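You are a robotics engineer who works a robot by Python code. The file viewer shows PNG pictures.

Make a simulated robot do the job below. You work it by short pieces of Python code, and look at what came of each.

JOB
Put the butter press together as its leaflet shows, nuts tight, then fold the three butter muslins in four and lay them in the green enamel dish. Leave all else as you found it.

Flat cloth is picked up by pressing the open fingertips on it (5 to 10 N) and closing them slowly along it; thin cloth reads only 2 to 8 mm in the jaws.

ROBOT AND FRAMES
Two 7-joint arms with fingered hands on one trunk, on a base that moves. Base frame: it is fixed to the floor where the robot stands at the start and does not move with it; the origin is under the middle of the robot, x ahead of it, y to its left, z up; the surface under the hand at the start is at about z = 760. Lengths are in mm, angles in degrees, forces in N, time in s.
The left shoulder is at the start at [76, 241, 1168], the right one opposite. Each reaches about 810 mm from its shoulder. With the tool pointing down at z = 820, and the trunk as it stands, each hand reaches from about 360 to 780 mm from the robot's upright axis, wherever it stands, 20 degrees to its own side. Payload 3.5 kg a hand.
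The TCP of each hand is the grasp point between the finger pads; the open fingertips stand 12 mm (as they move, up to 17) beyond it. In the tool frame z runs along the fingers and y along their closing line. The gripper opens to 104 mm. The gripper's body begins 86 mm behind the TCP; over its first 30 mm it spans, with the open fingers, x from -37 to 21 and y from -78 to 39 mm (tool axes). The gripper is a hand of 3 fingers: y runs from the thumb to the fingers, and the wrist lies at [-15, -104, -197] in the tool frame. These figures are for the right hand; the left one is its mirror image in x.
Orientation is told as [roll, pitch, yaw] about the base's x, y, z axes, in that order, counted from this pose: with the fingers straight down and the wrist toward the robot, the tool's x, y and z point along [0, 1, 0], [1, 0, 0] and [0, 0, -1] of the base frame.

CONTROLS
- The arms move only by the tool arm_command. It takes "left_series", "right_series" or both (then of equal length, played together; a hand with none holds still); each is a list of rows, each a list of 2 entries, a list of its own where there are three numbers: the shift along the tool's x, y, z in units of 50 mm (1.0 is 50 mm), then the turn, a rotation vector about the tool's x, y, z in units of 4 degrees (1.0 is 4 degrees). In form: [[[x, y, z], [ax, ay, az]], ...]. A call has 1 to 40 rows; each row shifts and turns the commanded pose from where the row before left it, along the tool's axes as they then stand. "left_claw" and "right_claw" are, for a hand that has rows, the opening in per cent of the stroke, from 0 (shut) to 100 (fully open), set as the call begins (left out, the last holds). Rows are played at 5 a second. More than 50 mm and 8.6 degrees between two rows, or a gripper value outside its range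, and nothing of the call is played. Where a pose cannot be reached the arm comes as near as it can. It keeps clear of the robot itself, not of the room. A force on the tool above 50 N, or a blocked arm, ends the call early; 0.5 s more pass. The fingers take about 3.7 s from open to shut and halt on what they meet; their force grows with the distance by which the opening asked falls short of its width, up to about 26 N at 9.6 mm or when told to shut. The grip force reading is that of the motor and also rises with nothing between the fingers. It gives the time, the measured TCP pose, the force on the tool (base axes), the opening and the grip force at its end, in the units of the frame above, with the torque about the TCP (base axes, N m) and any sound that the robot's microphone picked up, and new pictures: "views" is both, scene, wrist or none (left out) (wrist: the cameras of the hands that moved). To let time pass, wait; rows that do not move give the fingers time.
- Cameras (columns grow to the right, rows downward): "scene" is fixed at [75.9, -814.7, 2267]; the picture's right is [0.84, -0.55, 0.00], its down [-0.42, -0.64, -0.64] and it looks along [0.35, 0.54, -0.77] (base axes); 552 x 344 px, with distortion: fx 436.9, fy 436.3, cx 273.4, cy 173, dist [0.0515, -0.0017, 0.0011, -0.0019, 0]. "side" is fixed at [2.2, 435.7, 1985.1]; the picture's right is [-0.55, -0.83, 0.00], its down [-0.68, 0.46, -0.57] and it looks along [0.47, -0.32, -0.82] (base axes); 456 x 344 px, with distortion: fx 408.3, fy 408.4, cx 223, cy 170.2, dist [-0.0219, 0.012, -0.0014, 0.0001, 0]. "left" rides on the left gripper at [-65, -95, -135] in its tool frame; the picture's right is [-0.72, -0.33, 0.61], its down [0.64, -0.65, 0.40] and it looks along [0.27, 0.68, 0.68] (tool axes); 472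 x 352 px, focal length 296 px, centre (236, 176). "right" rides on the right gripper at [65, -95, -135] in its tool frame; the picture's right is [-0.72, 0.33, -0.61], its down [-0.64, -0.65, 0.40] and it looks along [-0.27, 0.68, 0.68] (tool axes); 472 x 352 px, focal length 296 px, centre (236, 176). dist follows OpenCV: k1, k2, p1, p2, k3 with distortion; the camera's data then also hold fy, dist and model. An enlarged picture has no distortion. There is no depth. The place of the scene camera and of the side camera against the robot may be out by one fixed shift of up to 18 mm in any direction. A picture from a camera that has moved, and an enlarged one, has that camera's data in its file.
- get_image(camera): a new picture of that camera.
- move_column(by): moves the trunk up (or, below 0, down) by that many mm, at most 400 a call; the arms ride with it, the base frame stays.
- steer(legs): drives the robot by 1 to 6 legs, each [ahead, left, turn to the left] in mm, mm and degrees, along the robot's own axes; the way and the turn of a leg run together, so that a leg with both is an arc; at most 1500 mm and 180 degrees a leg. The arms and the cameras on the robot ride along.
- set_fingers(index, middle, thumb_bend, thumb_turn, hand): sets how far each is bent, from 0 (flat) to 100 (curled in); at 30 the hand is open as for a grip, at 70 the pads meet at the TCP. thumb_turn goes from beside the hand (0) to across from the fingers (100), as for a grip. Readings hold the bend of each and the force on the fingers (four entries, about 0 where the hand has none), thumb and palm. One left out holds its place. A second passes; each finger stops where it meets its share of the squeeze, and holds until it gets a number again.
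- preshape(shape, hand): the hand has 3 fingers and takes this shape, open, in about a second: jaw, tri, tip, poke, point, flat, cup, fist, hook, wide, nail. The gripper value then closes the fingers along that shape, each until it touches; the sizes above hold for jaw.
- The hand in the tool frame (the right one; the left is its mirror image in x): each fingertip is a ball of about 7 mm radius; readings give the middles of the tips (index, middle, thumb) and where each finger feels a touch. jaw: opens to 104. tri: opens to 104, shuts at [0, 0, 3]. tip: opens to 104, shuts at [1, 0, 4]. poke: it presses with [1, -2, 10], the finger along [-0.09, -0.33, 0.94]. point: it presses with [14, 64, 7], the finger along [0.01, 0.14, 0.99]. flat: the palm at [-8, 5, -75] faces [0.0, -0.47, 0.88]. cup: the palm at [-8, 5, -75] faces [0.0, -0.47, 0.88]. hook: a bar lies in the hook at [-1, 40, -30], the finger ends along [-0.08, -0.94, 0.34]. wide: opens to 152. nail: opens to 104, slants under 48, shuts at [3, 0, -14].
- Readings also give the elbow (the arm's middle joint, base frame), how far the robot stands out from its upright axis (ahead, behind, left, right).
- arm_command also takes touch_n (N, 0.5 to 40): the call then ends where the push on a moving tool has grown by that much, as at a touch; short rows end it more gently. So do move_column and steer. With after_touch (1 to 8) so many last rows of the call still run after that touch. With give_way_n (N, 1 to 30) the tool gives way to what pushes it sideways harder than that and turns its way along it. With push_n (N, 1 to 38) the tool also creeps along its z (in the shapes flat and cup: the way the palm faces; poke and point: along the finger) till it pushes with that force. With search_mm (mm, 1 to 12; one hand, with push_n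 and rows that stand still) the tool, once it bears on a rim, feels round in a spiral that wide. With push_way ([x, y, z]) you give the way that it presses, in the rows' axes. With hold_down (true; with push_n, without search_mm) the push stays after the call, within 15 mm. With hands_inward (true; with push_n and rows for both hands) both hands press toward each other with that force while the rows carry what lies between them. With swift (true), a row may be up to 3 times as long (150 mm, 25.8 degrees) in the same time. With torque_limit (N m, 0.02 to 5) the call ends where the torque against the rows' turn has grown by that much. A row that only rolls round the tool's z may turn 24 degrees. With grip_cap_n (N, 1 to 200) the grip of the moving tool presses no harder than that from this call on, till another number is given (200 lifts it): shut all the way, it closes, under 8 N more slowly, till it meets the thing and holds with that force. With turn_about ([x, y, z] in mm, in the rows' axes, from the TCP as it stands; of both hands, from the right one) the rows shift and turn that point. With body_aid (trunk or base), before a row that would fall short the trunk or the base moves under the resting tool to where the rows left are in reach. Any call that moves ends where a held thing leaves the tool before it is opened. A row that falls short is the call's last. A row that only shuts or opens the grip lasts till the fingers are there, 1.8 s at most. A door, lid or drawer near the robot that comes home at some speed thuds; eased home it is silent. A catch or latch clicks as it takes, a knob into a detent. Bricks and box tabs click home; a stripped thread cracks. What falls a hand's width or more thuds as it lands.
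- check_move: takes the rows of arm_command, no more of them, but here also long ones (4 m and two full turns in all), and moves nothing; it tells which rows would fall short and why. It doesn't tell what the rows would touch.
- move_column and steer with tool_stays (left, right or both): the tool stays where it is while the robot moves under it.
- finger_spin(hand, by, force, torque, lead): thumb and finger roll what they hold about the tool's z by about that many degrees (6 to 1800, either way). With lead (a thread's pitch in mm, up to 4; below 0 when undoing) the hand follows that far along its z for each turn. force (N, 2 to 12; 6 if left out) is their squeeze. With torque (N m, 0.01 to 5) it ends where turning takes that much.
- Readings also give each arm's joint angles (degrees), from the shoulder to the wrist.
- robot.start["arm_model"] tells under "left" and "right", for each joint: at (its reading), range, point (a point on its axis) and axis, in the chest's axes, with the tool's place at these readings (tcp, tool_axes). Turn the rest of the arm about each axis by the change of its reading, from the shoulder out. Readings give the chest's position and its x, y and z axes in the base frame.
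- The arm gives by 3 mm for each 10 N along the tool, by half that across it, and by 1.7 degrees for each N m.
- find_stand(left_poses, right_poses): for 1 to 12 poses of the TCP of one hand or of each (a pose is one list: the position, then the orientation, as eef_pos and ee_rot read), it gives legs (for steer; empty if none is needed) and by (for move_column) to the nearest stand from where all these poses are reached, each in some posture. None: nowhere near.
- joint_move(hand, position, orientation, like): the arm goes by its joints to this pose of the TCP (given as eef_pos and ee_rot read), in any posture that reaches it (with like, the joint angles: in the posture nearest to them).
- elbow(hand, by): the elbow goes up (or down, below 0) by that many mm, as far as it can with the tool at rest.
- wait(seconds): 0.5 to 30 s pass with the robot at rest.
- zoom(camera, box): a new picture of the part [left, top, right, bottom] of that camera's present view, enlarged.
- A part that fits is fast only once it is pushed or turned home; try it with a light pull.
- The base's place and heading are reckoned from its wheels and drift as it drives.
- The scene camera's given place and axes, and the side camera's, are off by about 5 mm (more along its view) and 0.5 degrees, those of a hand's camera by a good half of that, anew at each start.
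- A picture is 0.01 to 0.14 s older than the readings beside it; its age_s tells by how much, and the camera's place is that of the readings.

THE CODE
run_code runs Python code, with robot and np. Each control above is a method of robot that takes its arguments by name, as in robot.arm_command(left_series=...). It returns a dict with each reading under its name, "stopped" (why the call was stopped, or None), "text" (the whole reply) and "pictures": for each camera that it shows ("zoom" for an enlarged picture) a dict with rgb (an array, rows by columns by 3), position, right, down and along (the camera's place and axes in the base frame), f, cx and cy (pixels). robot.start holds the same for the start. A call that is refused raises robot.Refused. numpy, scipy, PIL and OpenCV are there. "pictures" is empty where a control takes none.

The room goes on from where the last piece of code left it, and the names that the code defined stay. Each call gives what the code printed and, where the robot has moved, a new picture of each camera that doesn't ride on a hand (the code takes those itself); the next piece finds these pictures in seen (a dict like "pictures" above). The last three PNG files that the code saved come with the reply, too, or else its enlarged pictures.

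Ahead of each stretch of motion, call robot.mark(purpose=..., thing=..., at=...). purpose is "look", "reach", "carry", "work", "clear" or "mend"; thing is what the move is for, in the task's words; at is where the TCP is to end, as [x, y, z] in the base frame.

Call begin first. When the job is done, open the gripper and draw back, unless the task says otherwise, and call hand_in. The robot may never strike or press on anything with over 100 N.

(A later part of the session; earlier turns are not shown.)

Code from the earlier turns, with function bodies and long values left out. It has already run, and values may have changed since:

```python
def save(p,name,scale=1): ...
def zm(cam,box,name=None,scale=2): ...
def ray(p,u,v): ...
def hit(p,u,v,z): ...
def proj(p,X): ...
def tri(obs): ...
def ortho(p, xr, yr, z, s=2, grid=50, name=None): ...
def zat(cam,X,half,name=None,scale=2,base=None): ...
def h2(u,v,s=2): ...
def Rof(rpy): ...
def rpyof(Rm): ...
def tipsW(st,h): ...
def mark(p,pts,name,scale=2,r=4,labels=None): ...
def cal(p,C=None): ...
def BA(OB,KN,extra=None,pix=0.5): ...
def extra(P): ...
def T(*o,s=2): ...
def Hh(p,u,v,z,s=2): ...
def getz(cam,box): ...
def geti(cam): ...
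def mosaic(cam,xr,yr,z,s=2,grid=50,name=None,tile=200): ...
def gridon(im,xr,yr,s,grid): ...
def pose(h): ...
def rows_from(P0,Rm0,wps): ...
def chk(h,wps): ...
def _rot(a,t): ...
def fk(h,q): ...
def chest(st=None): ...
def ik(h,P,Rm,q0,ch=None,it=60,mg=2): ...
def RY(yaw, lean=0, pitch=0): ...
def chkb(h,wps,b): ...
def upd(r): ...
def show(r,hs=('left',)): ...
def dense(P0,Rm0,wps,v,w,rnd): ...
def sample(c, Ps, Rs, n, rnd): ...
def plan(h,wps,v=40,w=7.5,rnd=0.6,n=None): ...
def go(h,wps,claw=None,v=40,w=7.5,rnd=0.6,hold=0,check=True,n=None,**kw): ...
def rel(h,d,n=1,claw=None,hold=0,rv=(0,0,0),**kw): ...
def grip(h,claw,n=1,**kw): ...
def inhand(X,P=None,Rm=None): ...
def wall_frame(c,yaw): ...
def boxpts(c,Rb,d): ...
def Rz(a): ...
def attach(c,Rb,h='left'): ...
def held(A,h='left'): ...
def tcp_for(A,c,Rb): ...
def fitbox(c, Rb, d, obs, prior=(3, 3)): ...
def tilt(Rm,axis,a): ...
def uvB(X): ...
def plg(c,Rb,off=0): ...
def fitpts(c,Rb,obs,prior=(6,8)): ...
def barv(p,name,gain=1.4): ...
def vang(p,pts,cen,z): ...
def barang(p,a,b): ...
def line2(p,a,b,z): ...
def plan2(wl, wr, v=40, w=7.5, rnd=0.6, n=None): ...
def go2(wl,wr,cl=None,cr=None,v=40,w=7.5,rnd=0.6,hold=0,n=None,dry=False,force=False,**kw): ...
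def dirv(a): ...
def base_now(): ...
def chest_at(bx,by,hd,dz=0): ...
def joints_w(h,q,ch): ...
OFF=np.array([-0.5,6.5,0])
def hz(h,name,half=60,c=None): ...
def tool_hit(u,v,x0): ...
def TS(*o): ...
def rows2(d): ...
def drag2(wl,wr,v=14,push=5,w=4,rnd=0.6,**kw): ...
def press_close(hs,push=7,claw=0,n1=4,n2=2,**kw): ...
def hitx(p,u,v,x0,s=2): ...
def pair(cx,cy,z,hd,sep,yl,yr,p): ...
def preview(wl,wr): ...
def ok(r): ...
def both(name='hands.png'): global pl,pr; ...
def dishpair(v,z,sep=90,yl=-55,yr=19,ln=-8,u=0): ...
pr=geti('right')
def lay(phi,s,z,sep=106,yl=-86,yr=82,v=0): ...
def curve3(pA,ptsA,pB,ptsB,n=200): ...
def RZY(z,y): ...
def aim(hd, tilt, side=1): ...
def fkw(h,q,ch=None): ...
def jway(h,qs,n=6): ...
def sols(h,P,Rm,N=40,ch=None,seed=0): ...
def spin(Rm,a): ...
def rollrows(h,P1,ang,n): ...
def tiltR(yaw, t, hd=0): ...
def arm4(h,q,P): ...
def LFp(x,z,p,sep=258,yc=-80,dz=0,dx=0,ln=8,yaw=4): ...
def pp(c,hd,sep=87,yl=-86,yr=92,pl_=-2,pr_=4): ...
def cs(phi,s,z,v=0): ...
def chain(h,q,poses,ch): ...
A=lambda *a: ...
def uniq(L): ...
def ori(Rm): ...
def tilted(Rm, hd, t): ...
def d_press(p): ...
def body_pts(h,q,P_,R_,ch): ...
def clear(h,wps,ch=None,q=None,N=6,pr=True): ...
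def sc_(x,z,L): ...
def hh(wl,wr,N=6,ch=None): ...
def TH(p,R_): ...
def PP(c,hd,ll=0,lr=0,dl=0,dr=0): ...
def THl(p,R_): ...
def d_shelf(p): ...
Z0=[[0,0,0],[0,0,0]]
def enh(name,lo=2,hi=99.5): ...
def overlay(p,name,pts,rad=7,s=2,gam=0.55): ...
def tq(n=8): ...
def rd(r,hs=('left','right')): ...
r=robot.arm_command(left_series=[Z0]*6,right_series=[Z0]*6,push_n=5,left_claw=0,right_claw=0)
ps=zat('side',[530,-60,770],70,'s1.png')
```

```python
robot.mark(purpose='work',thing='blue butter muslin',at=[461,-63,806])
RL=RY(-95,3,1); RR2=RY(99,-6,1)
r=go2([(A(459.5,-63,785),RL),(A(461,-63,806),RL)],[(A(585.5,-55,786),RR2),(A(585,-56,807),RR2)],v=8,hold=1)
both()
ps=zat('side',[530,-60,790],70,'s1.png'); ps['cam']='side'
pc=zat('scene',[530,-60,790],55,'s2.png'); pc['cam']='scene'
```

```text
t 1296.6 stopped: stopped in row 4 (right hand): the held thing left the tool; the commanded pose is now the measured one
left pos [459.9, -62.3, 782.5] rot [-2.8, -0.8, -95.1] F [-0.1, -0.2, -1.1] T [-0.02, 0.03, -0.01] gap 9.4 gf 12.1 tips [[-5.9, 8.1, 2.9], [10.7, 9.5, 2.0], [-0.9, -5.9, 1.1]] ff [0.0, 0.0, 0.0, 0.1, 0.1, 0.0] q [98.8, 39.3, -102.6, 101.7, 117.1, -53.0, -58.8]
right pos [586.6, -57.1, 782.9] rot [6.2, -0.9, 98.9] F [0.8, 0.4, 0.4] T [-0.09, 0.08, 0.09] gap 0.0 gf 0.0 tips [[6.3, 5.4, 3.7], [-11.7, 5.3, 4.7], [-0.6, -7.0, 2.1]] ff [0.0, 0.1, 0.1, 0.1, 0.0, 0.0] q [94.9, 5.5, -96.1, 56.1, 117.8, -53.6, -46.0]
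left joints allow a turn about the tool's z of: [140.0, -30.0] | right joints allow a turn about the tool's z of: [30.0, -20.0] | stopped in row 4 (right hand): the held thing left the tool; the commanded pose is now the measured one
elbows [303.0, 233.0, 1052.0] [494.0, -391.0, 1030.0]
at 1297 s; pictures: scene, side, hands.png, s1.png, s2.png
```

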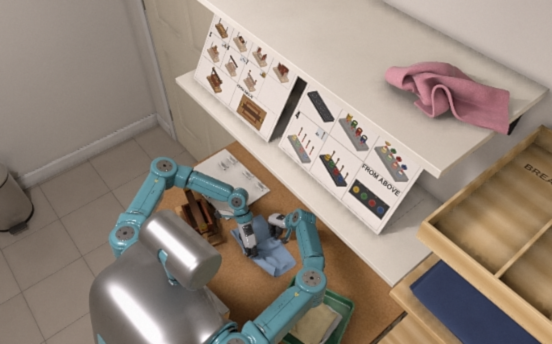

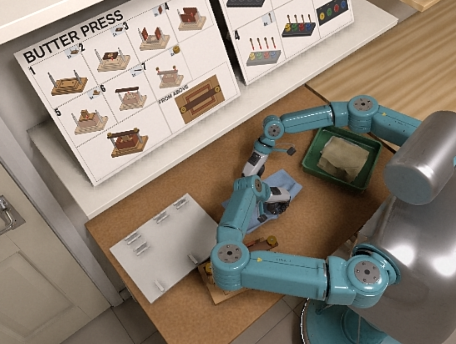

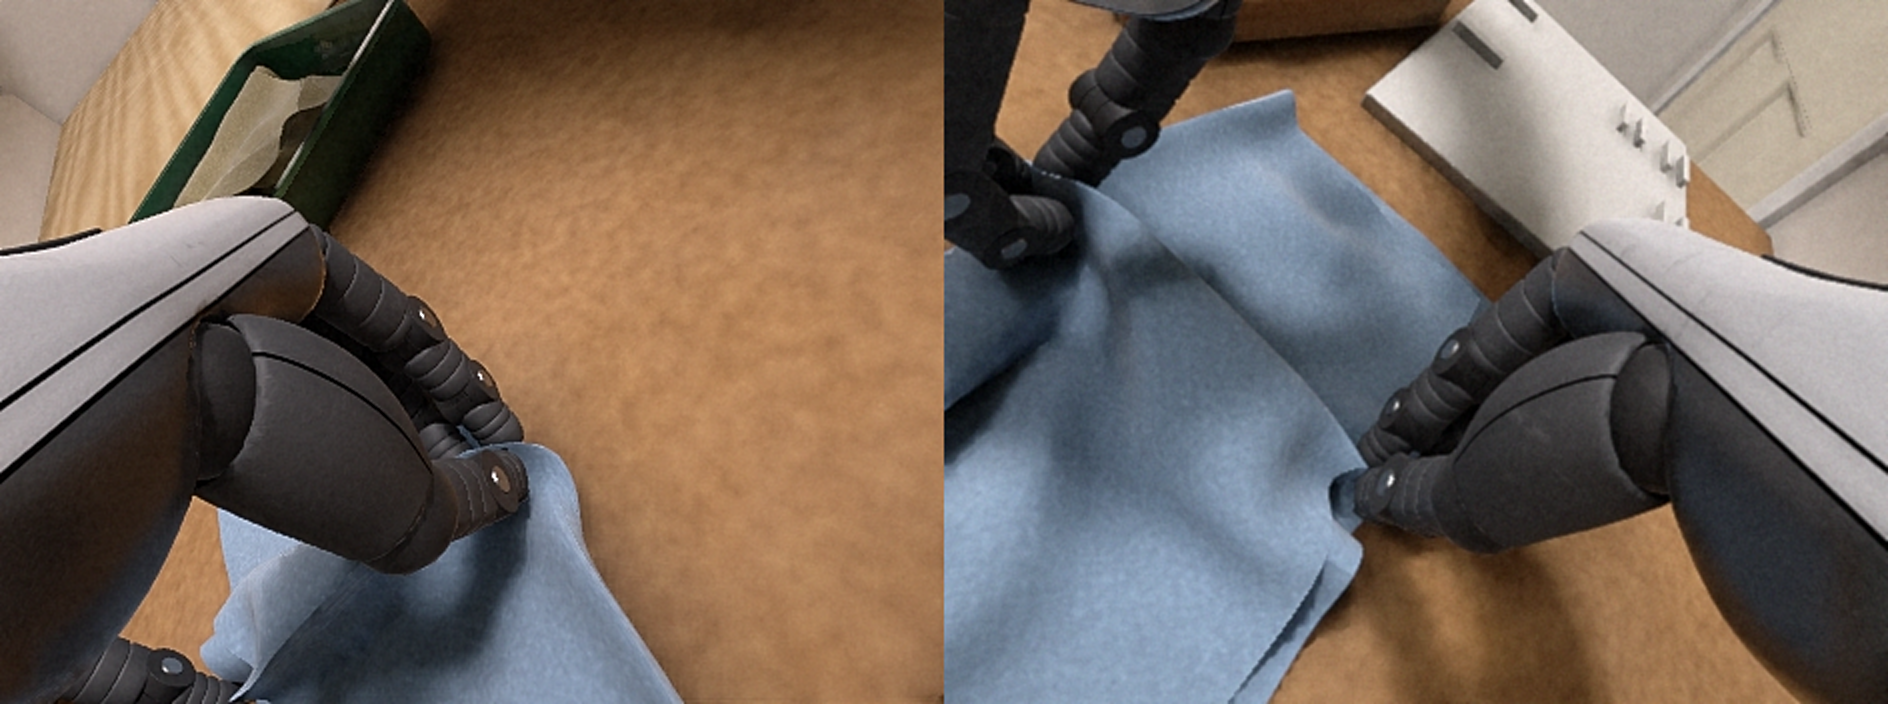

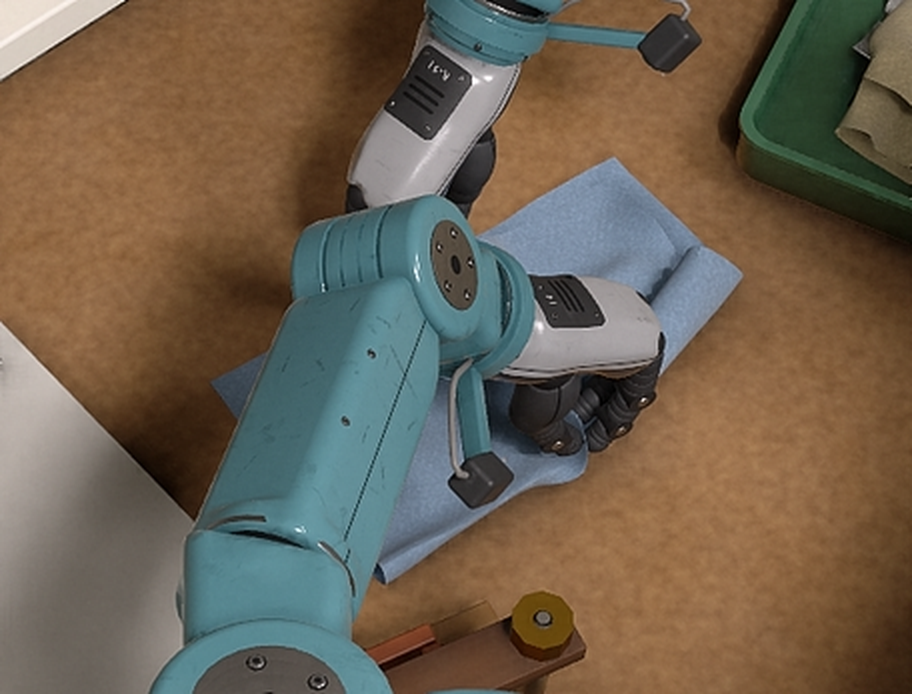

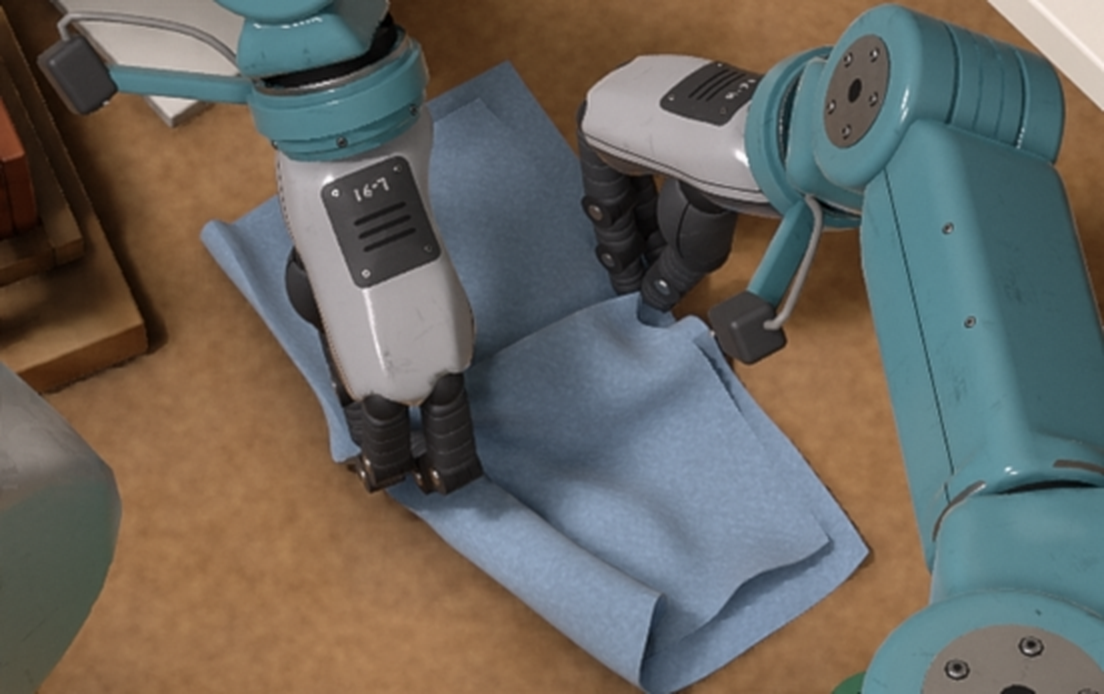

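```python
za=zat('right',[580,-70,772],70,'z1.png'); za['cam']='right'
zb=zat('scene',[575,-75,772],25,'z2.png'); zb['cam']='scene'
zc=zat('left',[575,-75,772],45,'z3.png'); zc['cam']='left'
```

```text
at 1297 s; pictures: z1.png, z2.png, z3.png
```

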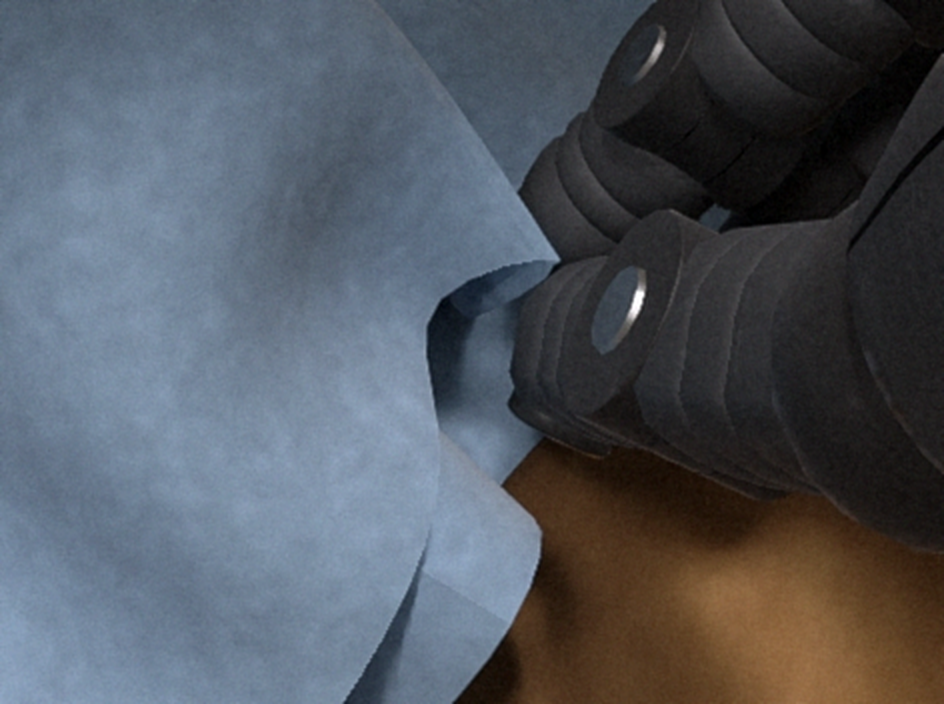

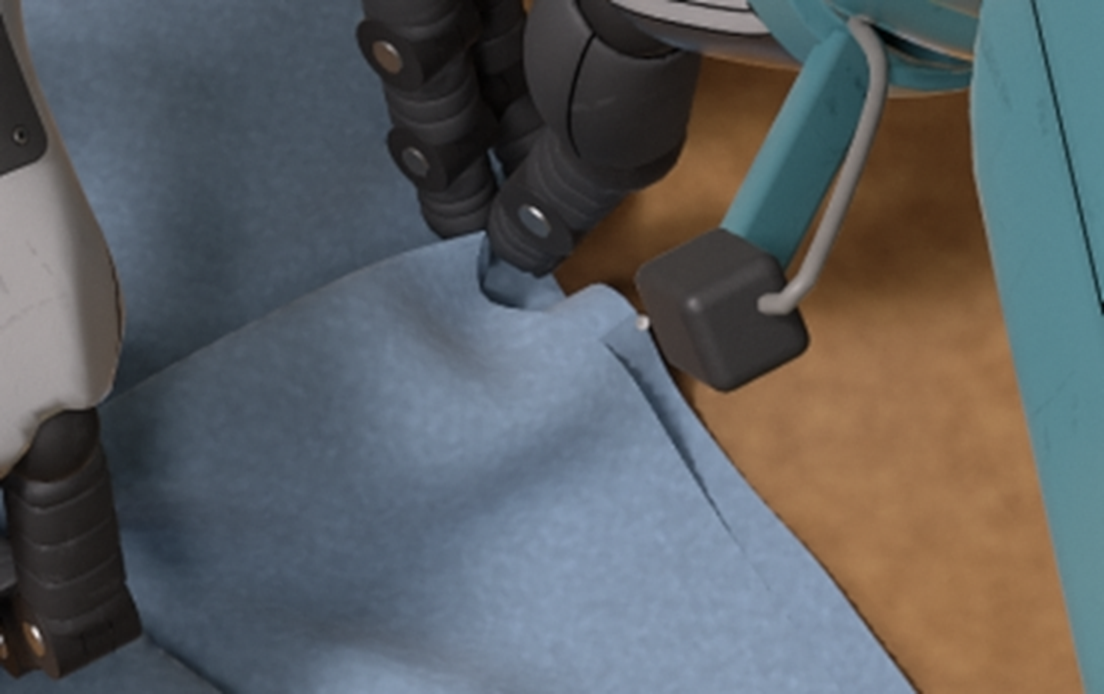

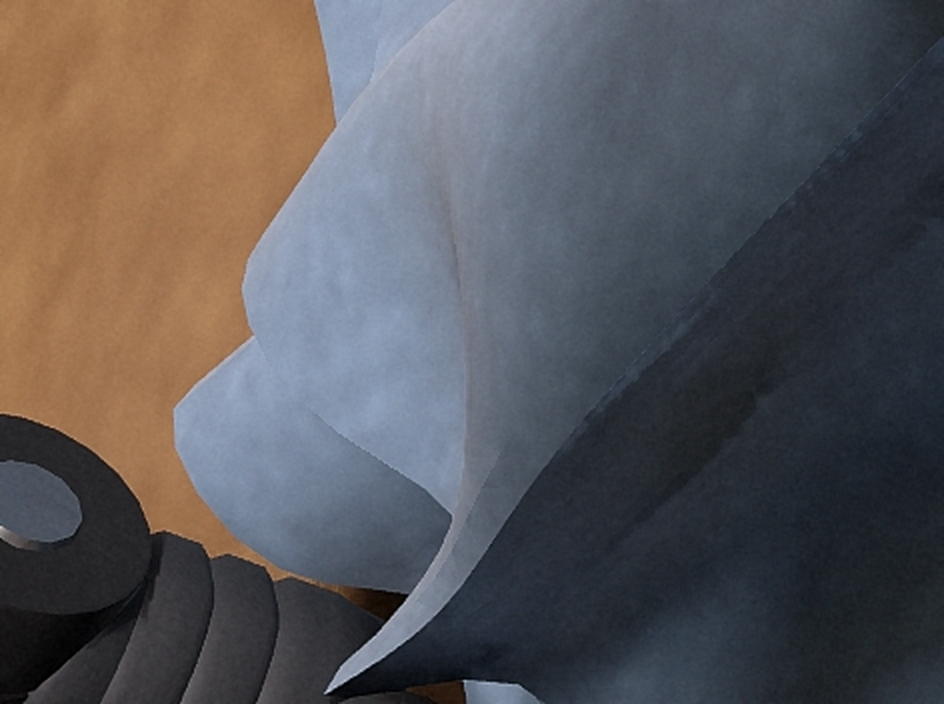

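```python
print('T pleat end',TS((za,557,261),(zb,485,232),(zc,327,694)),TS((za,557,261),(zc,327,694)))
print('B arch top',TS((za,538,528),(zb,602,285),(zc,175,412)),TS((za,538,528),(zc,175,412)))
print('T hem at arch',TS((za,438,430),(zb,548,310),(zc,310,408)),TS((za,438,430),(zc,310,408)))
print('B hem pts'); curve3(za,[(503,485),(520,503),(538,528),(540,565),(520,610),(490,660),(458,702)],zc,[(410,595),(300,580),(240,545),(190,480),(175,440),(175,412),(215,368),(254,336)])
print('T hem pts'); curve3(za,[(520,263),(470,280),(435,305),(427,340),(432,390),(440,460),(430,535),(400,610)],zb,[(485,232),(479,265),(483,292),(505,307),(548,310),(580,325),(606,345),(650,405),(700,490),(740,545)])
print('B flat hem',Hh(za,525,460,762),Hh(zb,560,290,762)+OFF,Hh(zb,700,420,762)+OFF,Hh(zb,915,690,762)+OFF)
print('corners: BR',Hh(pc,869,551,762)+OFF,'TR',TS((pc,830,540),(ps,590,190)),Hh(pc,830,540,765)+OFF,'BL',Hh(pc,508,61,762)+OFF,'TL',Hh(pc,478,98,764)+OFF)
print('tube ends: L',TS((pc,205,228),(ps,385,583)),' R',Hh(pc,645,690,765)+OFF,Hh(ps,742,272,765)+OFF,TS((pc,660,593),(ps,700,245)))
```

```text
T pleat end (array([580.1, -62.5, 780.6]), array([1.5, 1.2, 0.6])) (array([579.7, -61.7, 781.1]), array([0.9, 0.9]))
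B arch top (array([589.7, -85.1, 784.3]), array([2.3, 0.8, 2. ])) (array([589.1, -84.6, 784.7]), array([2.1, 2.1]))
T hem at arch (array([580.6, -81.5, 779.7]), array([1.5, 1.2, 0.8])) (array([580. , -80.8, 780.2]), array([0.9, 0.9]))
B hem pts
(503, 485) -> [306. 581.] [589.4 -75.9 773.1] 0.0
(520, 503) -> [240. 545.] [590.3 -78.5 777.4] 0.1
(538, 528) -> [240. 545.] [592.4 -79.2 776.5] 0.8
(540, 565) -> [240. 545.] [594.7 -80.6 774.8] 0.8
(520, 610) -> [235. 538.] [596.5 -83.1 772.8] 0.0
(490, 660) -> [348. 587.] [599.9 -82.4 761.1] 0.0
(458, 702) -> [201. 383.] [595.4 -93.6 775.6] 0.0
T hem pts
(520, 263) -> [484. 239.] [576.5 -68.9 788.8] 0.0
(470, 280) -> [479. 262.] [574.9 -70.1 783.9] 0.0
(435, 305) -> [482. 282.] [574.4 -71.4 779.6] 0.1
(427, 340) -> [483. 291.] [577.5 -67.2 767.6] 0.0
(432, 390) -> [493. 299.] [583.1 -62.1 752.7] 0.1
(440, 460) -> [519. 308.] [590.4 -59.7 739.2] 0.0
(430, 535) -> [570. 320.] [589.2 -77.5 761.1] 0.0
(400, 610) -> [603. 342.] [589.2 -87.8 768.4] 0.0
B flat hem [592.4 -66.3 762. ] [590.9 -71.8 762. ] [ 596.9 -107.2  762. ] [ 598.  -171.3  762. ]
corners: BR [ 596.5 -195.7  762. ] TR (array([ 590.4, -180.2,  753.6]), array([0.8, 0.8])) [ 585.8 -185.1  765. ] BL [601.7  66.  762. ] TL [581.2  56.3 764. ]
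tube ends: L (array([455. ,  60.1, 769.5]), array([1.8, 1.8]))  R [ 494.  -197.8  765. ] [ 497.9 -209.6  765. ] (array([ 509.7, -183.2,  800. ]), array([0.5, 0.5]))
at 1297 s; pictures: none, as the robot has not moved
```

```python
robot.mark(purpose='mend',thing='blue butter muslin',at=[579,-65,772])
RR2=RY(98,-3,3)
r=go('right',[(A(588,-57,800),RR2)],v=14)
r=go('right',[(A(580,-65,797),RR2)],claw=60,v=5,hold=3)
both()
za=zat('right',[580,-62,772],95,'z1.png'); za['cam']='right'
zb=zat('scene',[575,-60,772],30,'z2.png'); zb['cam']='scene'
```

```text
t 1298.2 stopped: None
right pos [588.2, -57.4, 799.8] rot [3.0, -2.6, 97.9] F [-0.2, 0.6, 0.1] T [-0.07, -0.05, 0.01] gap 0.0 gf 3.3 tips [[7.0, 3.2, 4.0], [-11.1, 1.3, 4.2], [0.0, -5.6, 4.5]] ff [0.1, 0.1, 0.0, 0.1, 0.0, 0.1] q [96.9, 9.2, -96.4, 63.7, 115.0, -49.1, -41.7]
right joints allow a turn about the tool's z of: [20.0, -30.0]
t 1301.2 stopped: None
right pos [579.8, -64.4, 797.2] rot [3.1, -3.3, 97.9] F [0.0, 0.2, 0.3] T [-0.04, 0.0, 0.02] gap 63.7 gf 0.0 tips [[5.3, 37.0, 4.6], [-11.2, 38.1, 4.8], [-0.1, -39.0, 3.0]] ff [0.0, 0.1, 0.1, 0.0, 0.0, 0.0] q [96.6, 11.7, -96.7, 68.3, 113.9, -47.2, -40.0]
left_mean force: [-0.22, 0.07, -1.13] | right_mean force: [0.01, 0.29, 0.08] | right joints allow a turn about the tool's z of: [20.0, -30.0]
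at 1301 s; pictures: scene, side, hands.png, z1.png, z2.png
```

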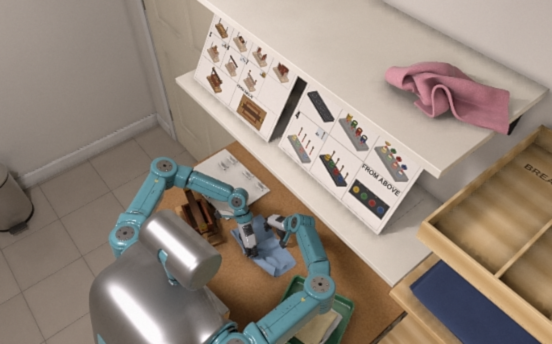

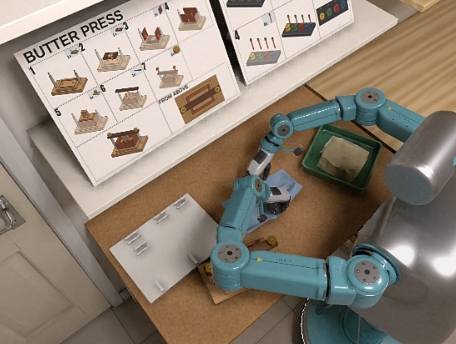

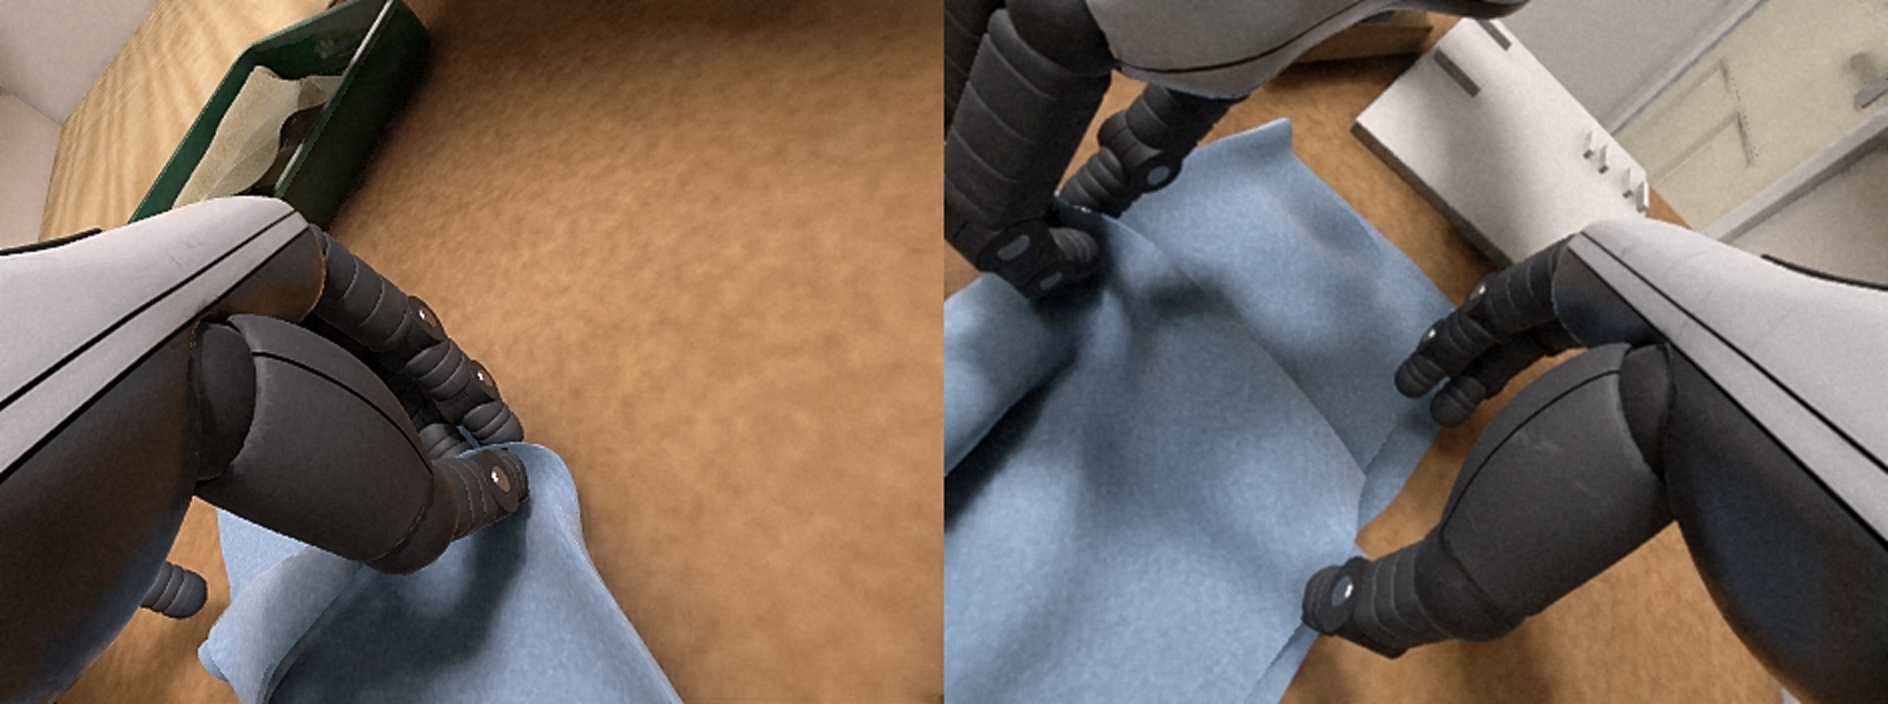

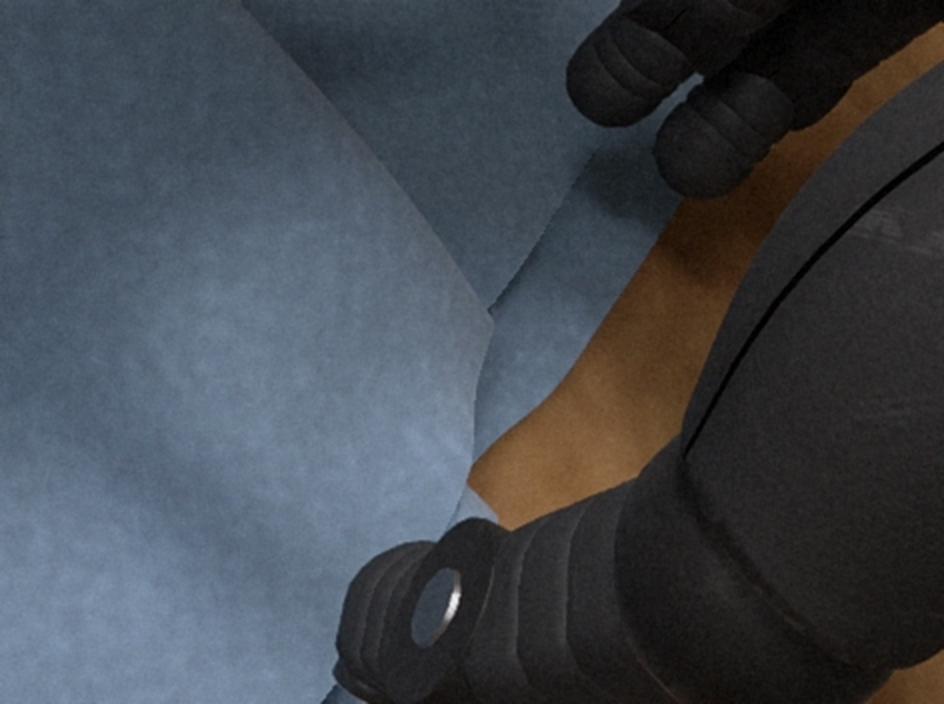

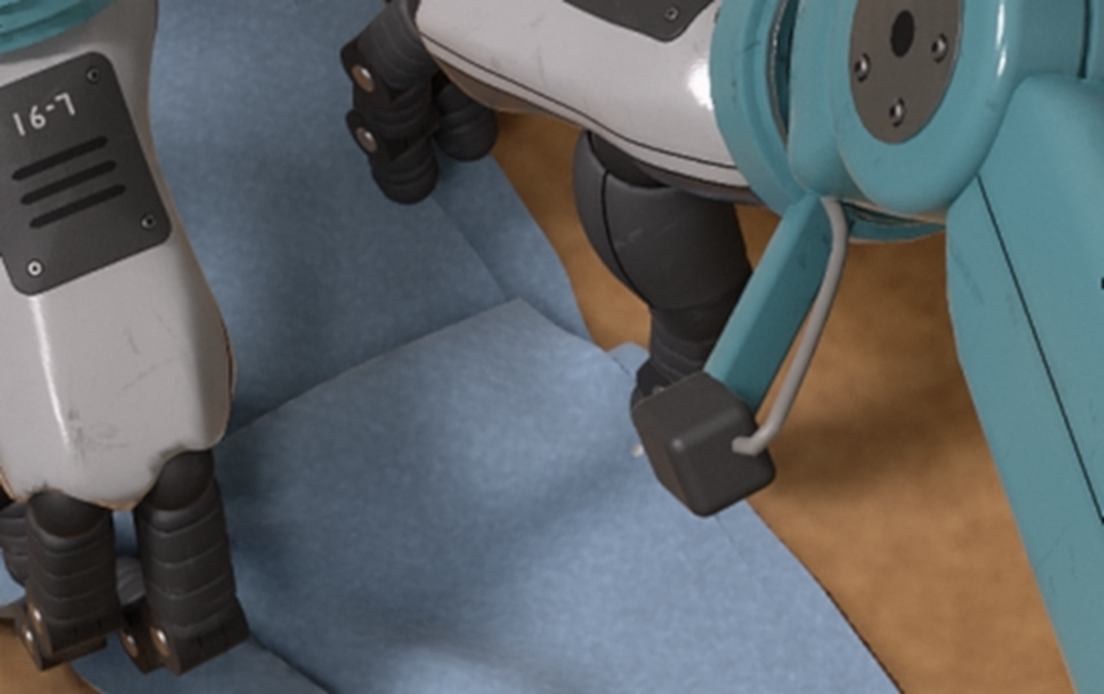

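```python
print('T hem finger side',[Hh(za,u,v,763.5) for u,v in [(600,148),(550,220),(492,310)]])
print('B hem',[Hh(za,u,v,761.5) for u,v in [(685,198),(625,290),(565,382),(520,420),(475,462)]])
print('T pleat end',TS((za,492,320),(zb,519,298)))
print('B arch',TS((za,498,522),(zb,634,343)),'T at arch',TS((za,468,484),(zb,606,352)))
print('thumb side T',[Hh(pr,u-944,v,763.5) for u,v in [(1300,632),(1270,665),(1248,697)]],'B',[Hh(pr,u-944,v,761.5) for u,v in [(1316,637),(1280,700)]])
P_,R_=pose('right'); print([P_+R_@np.array(t) for t in [[5.3, 37.0, 4.6], [-11.2, 38.1, 4.8], [-0.1, -39.0, 3.0]]])
```

```text
T hem finger side [array([582.2,  -7.1, 763.5]), array([581.9, -25.8, 763.5]), array([582.1, -45.7, 763.5])]
B hem [array([600. ,   0.4, 761.5]), array([598.9, -23.8, 761.5]), array([597.9, -44.7, 761.5]), array([595. , -54.9, 761.5]), array([592.5, -64.7, 761.5])]
T pleat end (array([577. , -62.8, 784.2]), array([0.5, 0.5]))
B arch (array([584.5, -94.5, 802.9]), array([0.2, 0.2])) T at arch (array([581.5, -89.4, 795.7]), array([0.7, 0.7]))
thumb side T [array([ 592.4, -102.7,  763.5]), array([ 589.9, -114.5,  763.5]), array([ 589.4, -123.8,  763.5])] B [array([598. , -99.9, 761.5]), array([ 598.2, -118.9,  761.5])]
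[array([569.2, -28.3, 795. ]), array([585.3, -24.9, 794. ]), array([ 585.1, -102.8,  792. ])]
at 1301 s; pictures: none, as the robot has not moved
```

```python
RR2=RY(94,-4,2.5)
r=go('right',[(A(581.5,-65,777),RR2)],v=7)
r=robot.arm_command(right_series=[Z0]*5,push_n=6); upd(r); rd(r)
both()
hz('right','hr.png',90)
```

```text
t 1302.7 stopped: None
right pos [581.8, -65.3, 777.2] rot [3.7, -2.6, 93.8] F [-0.8, 0.3, 0.2] T [-0.06, -0.1, -0.02] gap 63.7 gf 0.1 tips [[5.3, 37.0, 4.6], [-11.2, 38.1, 4.8], [-0.1, -39.0, 3.0]] ff [0.0, 0.0, 0.0, 0.1, 0.1, 0.0] q [95.3, 11.6, -98.5, 68.3, 111.3, -43.9, -35.4]
right joints allow a turn about the tool's z of: [10.0, -40.0]
left [459.5, -62.4, 782.3] [-2.8, -0.9, -95.1] [-0.3, 0.0, -1.3] [-0.06, 0.0, 0.02] 9.4 12.3 [[-5.9, 8.1, 2.9], [10.7, 9.5, 2.0], [-0.9, -5.9, 1.1]] None
right [581.3, -64.5, 773.3] [3.7, -2.4, 93.8] [0.6, 0.0, 4.6] [-0.29, 0.05, 0.08] 62.5 0.0 [[5.3, 37.0, 4.6], [-11.2, 38.1, 4.8], [-0.7, -40.2, 1.3]] None
at 1304 s; pictures: scene, side, hands.png, hr.png
```

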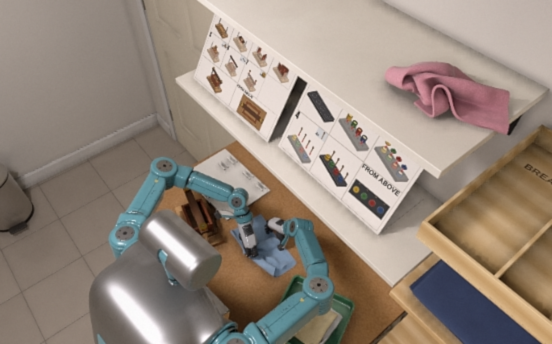

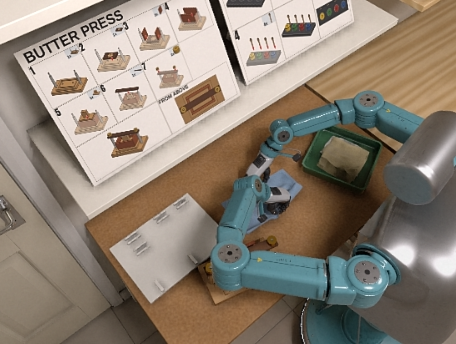

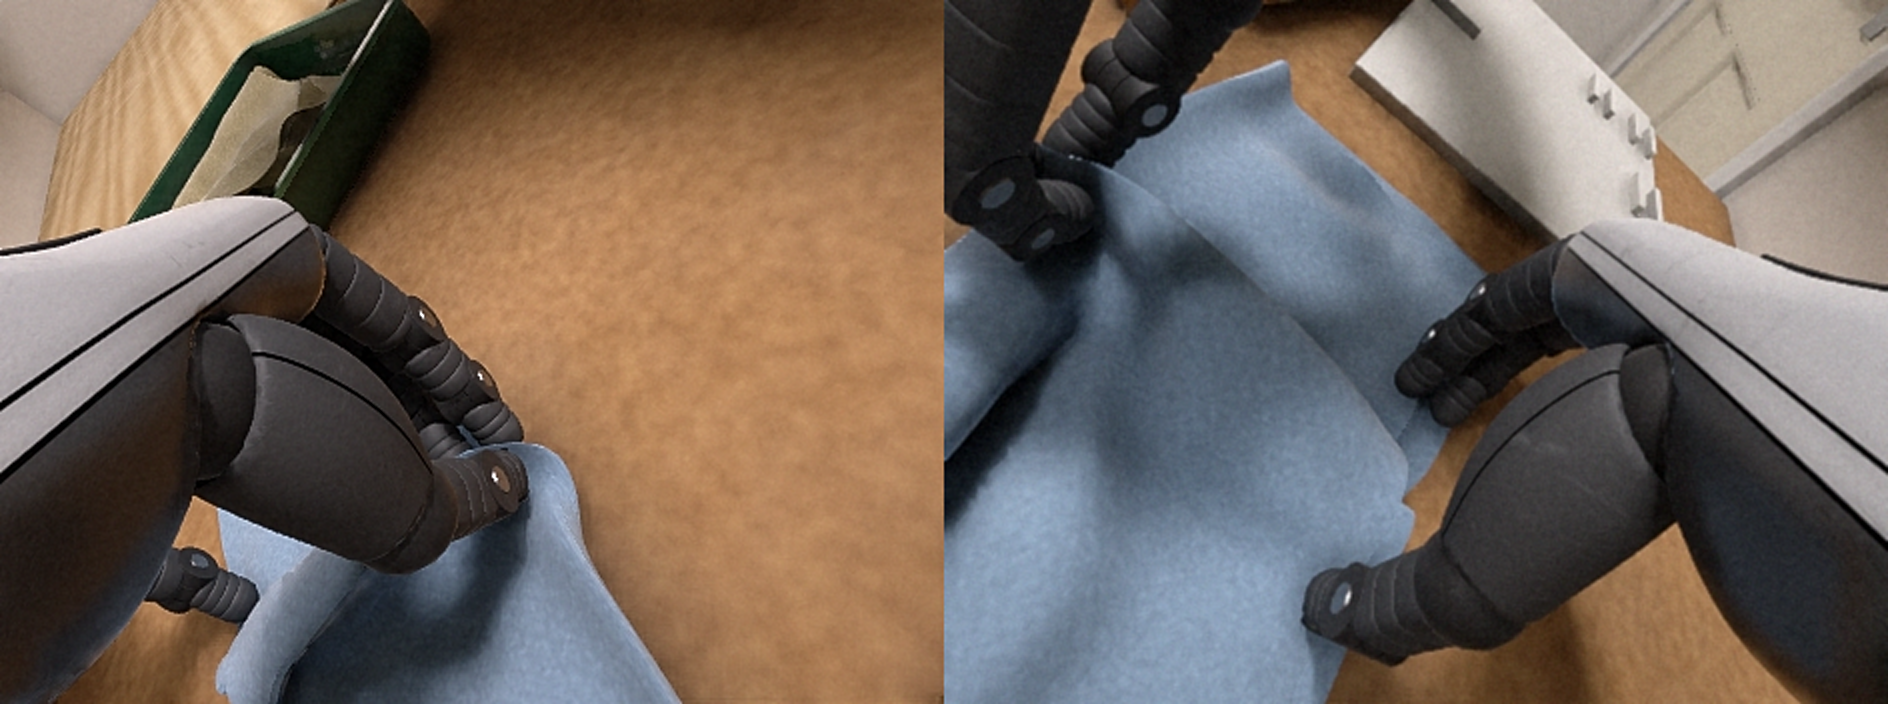

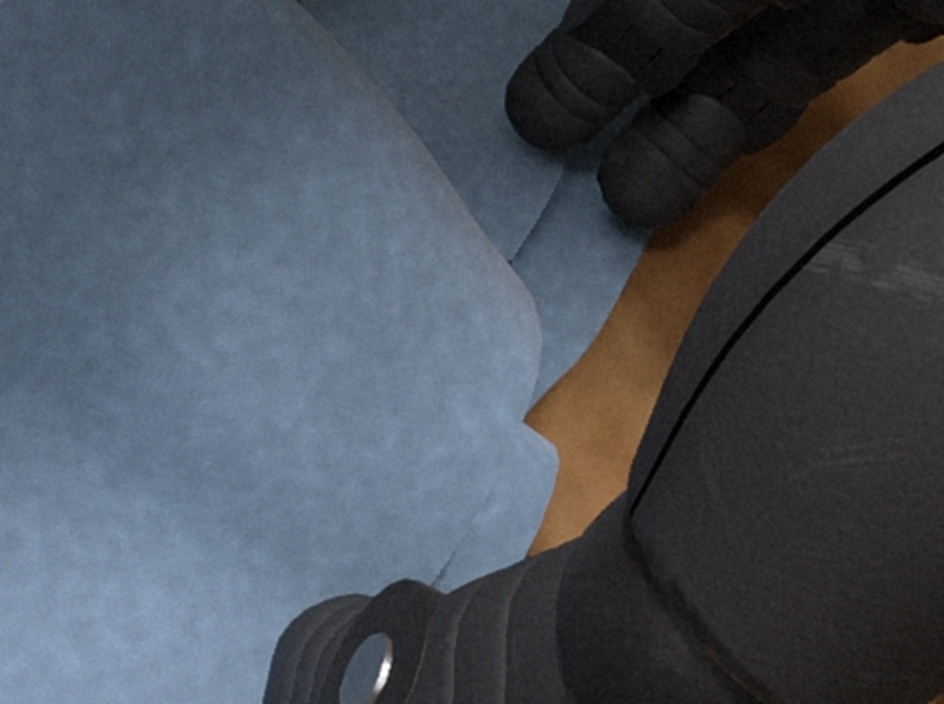

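```python
r=robot.arm_command(right_series=[[[0,0,0],[0.2,0,0]]]+[Z0]*1,push_n=6.5); upd(r); rd(r,('right',))
r=robot.arm_command(right_series=[Z0]*3,push_n=6.5,right_claw=32); upd(r); rd(r,('right',))
both()
hz('right','hr.png',75)
```

```text
right [581.5, -65.0, 773.1] [3.9, -1.5, 93.7] [0.6, 0.0, 5.7] [-0.29, 0.04, 0.07] 63.5 0.1 [[5.3, 37.0, 4.6], [-11.2, 38.1, 4.8], [0.1, -39.1, 3.2]] None
right [581.1, -63.7, 771.7] [3.9, -1.9, 93.7] [-0.1, 0.8, 7.1] [-0.02, 0.02, 0.01] 23.2 1.0 [[7.0, 15.3, 3.2], [-10.9, 13.7, 2.7], [1.3, -17.0, 1.7]] None
at 1307 s; pictures: scene, side, hands.png, hr.png
```

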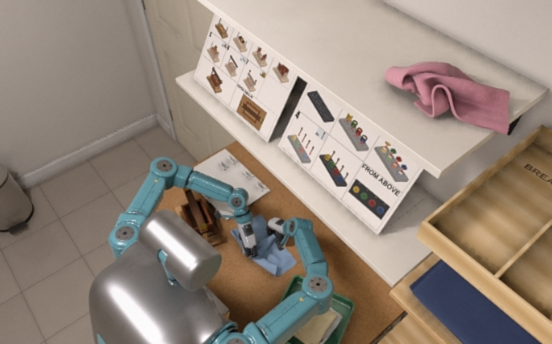

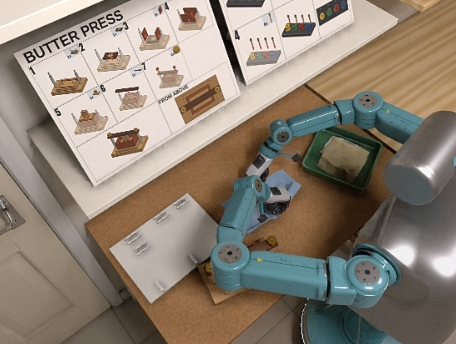

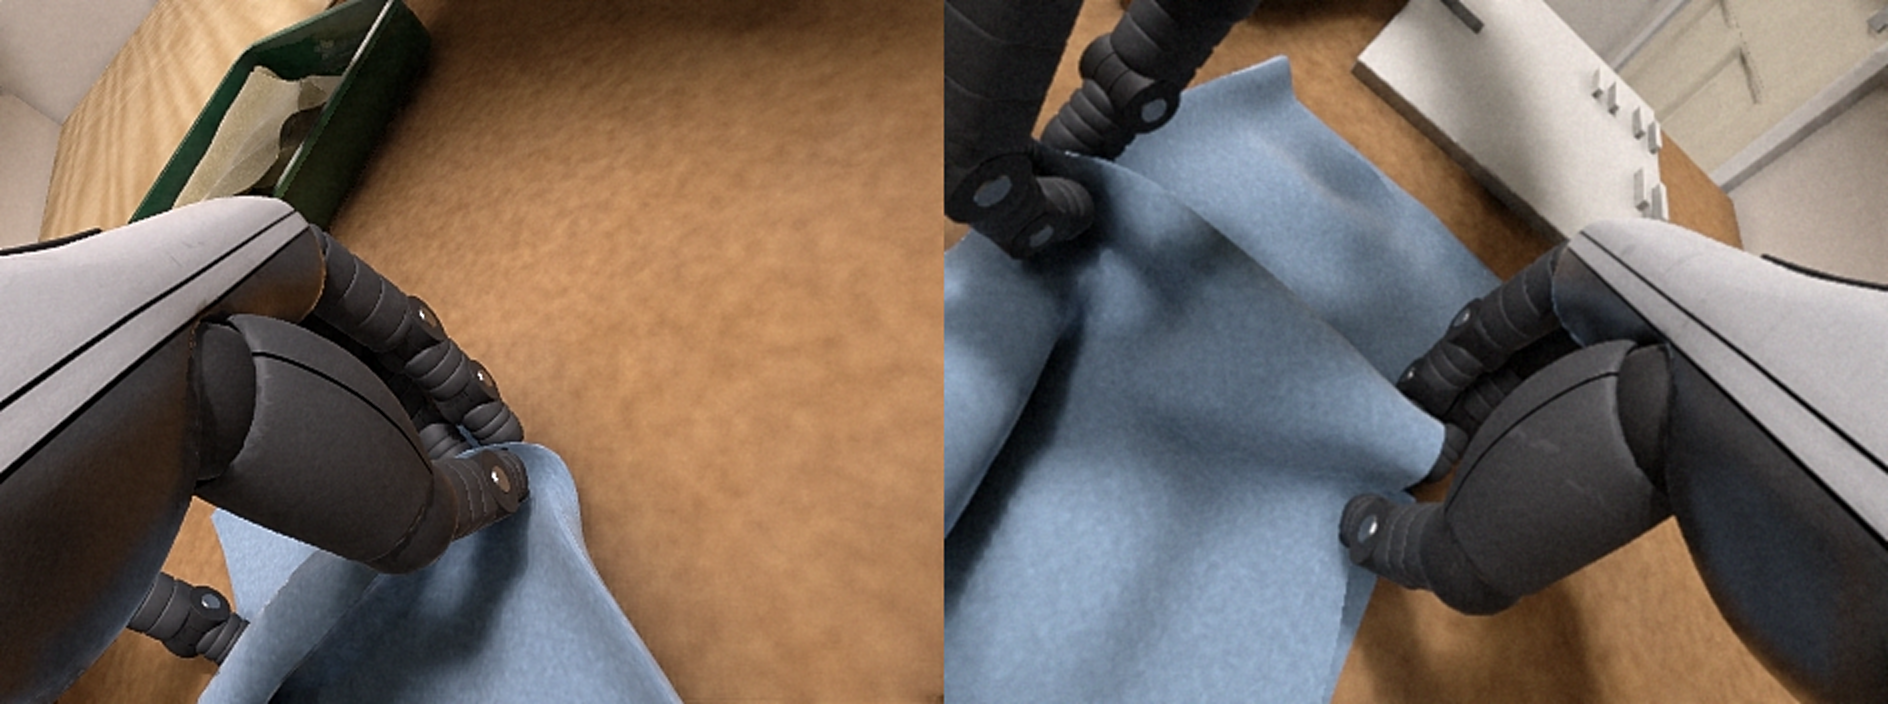

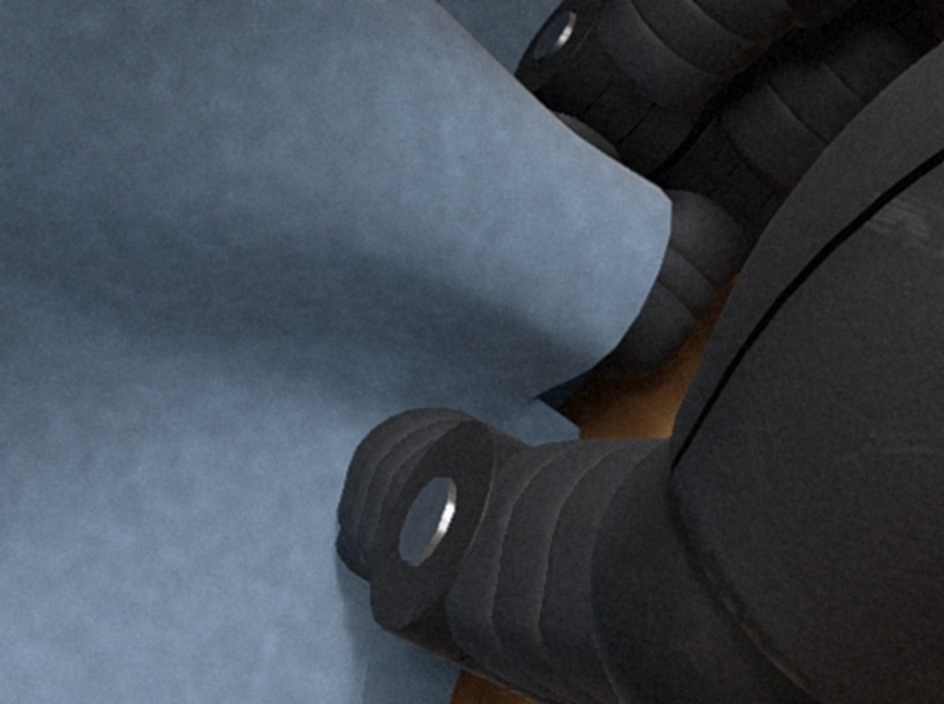

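```python
r=robot.arm_command(right_series=[Z0]*6,push_n=5,right_claw=0); upd(r); rd(r,('right',))
both()
hz('right','hr.png',60)
zb=zat('scene',[575,-60,772],25,'z2.png'); zb['cam']='scene'
```

```text
right [581.1, -64.6, 771.9] [4.0, -1.9, 93.7] [-0.8, -1.0, 6.7] [-0.14, -0.02, 0.0] 6.3 12.1 [[5.8, 4.9, 3.5], [-11.7, 4.4, 3.3], [1.2, -9.8, 1.3]] None
at 1309 s; pictures: scene, side, hands.png, hr.png, z2.png
```

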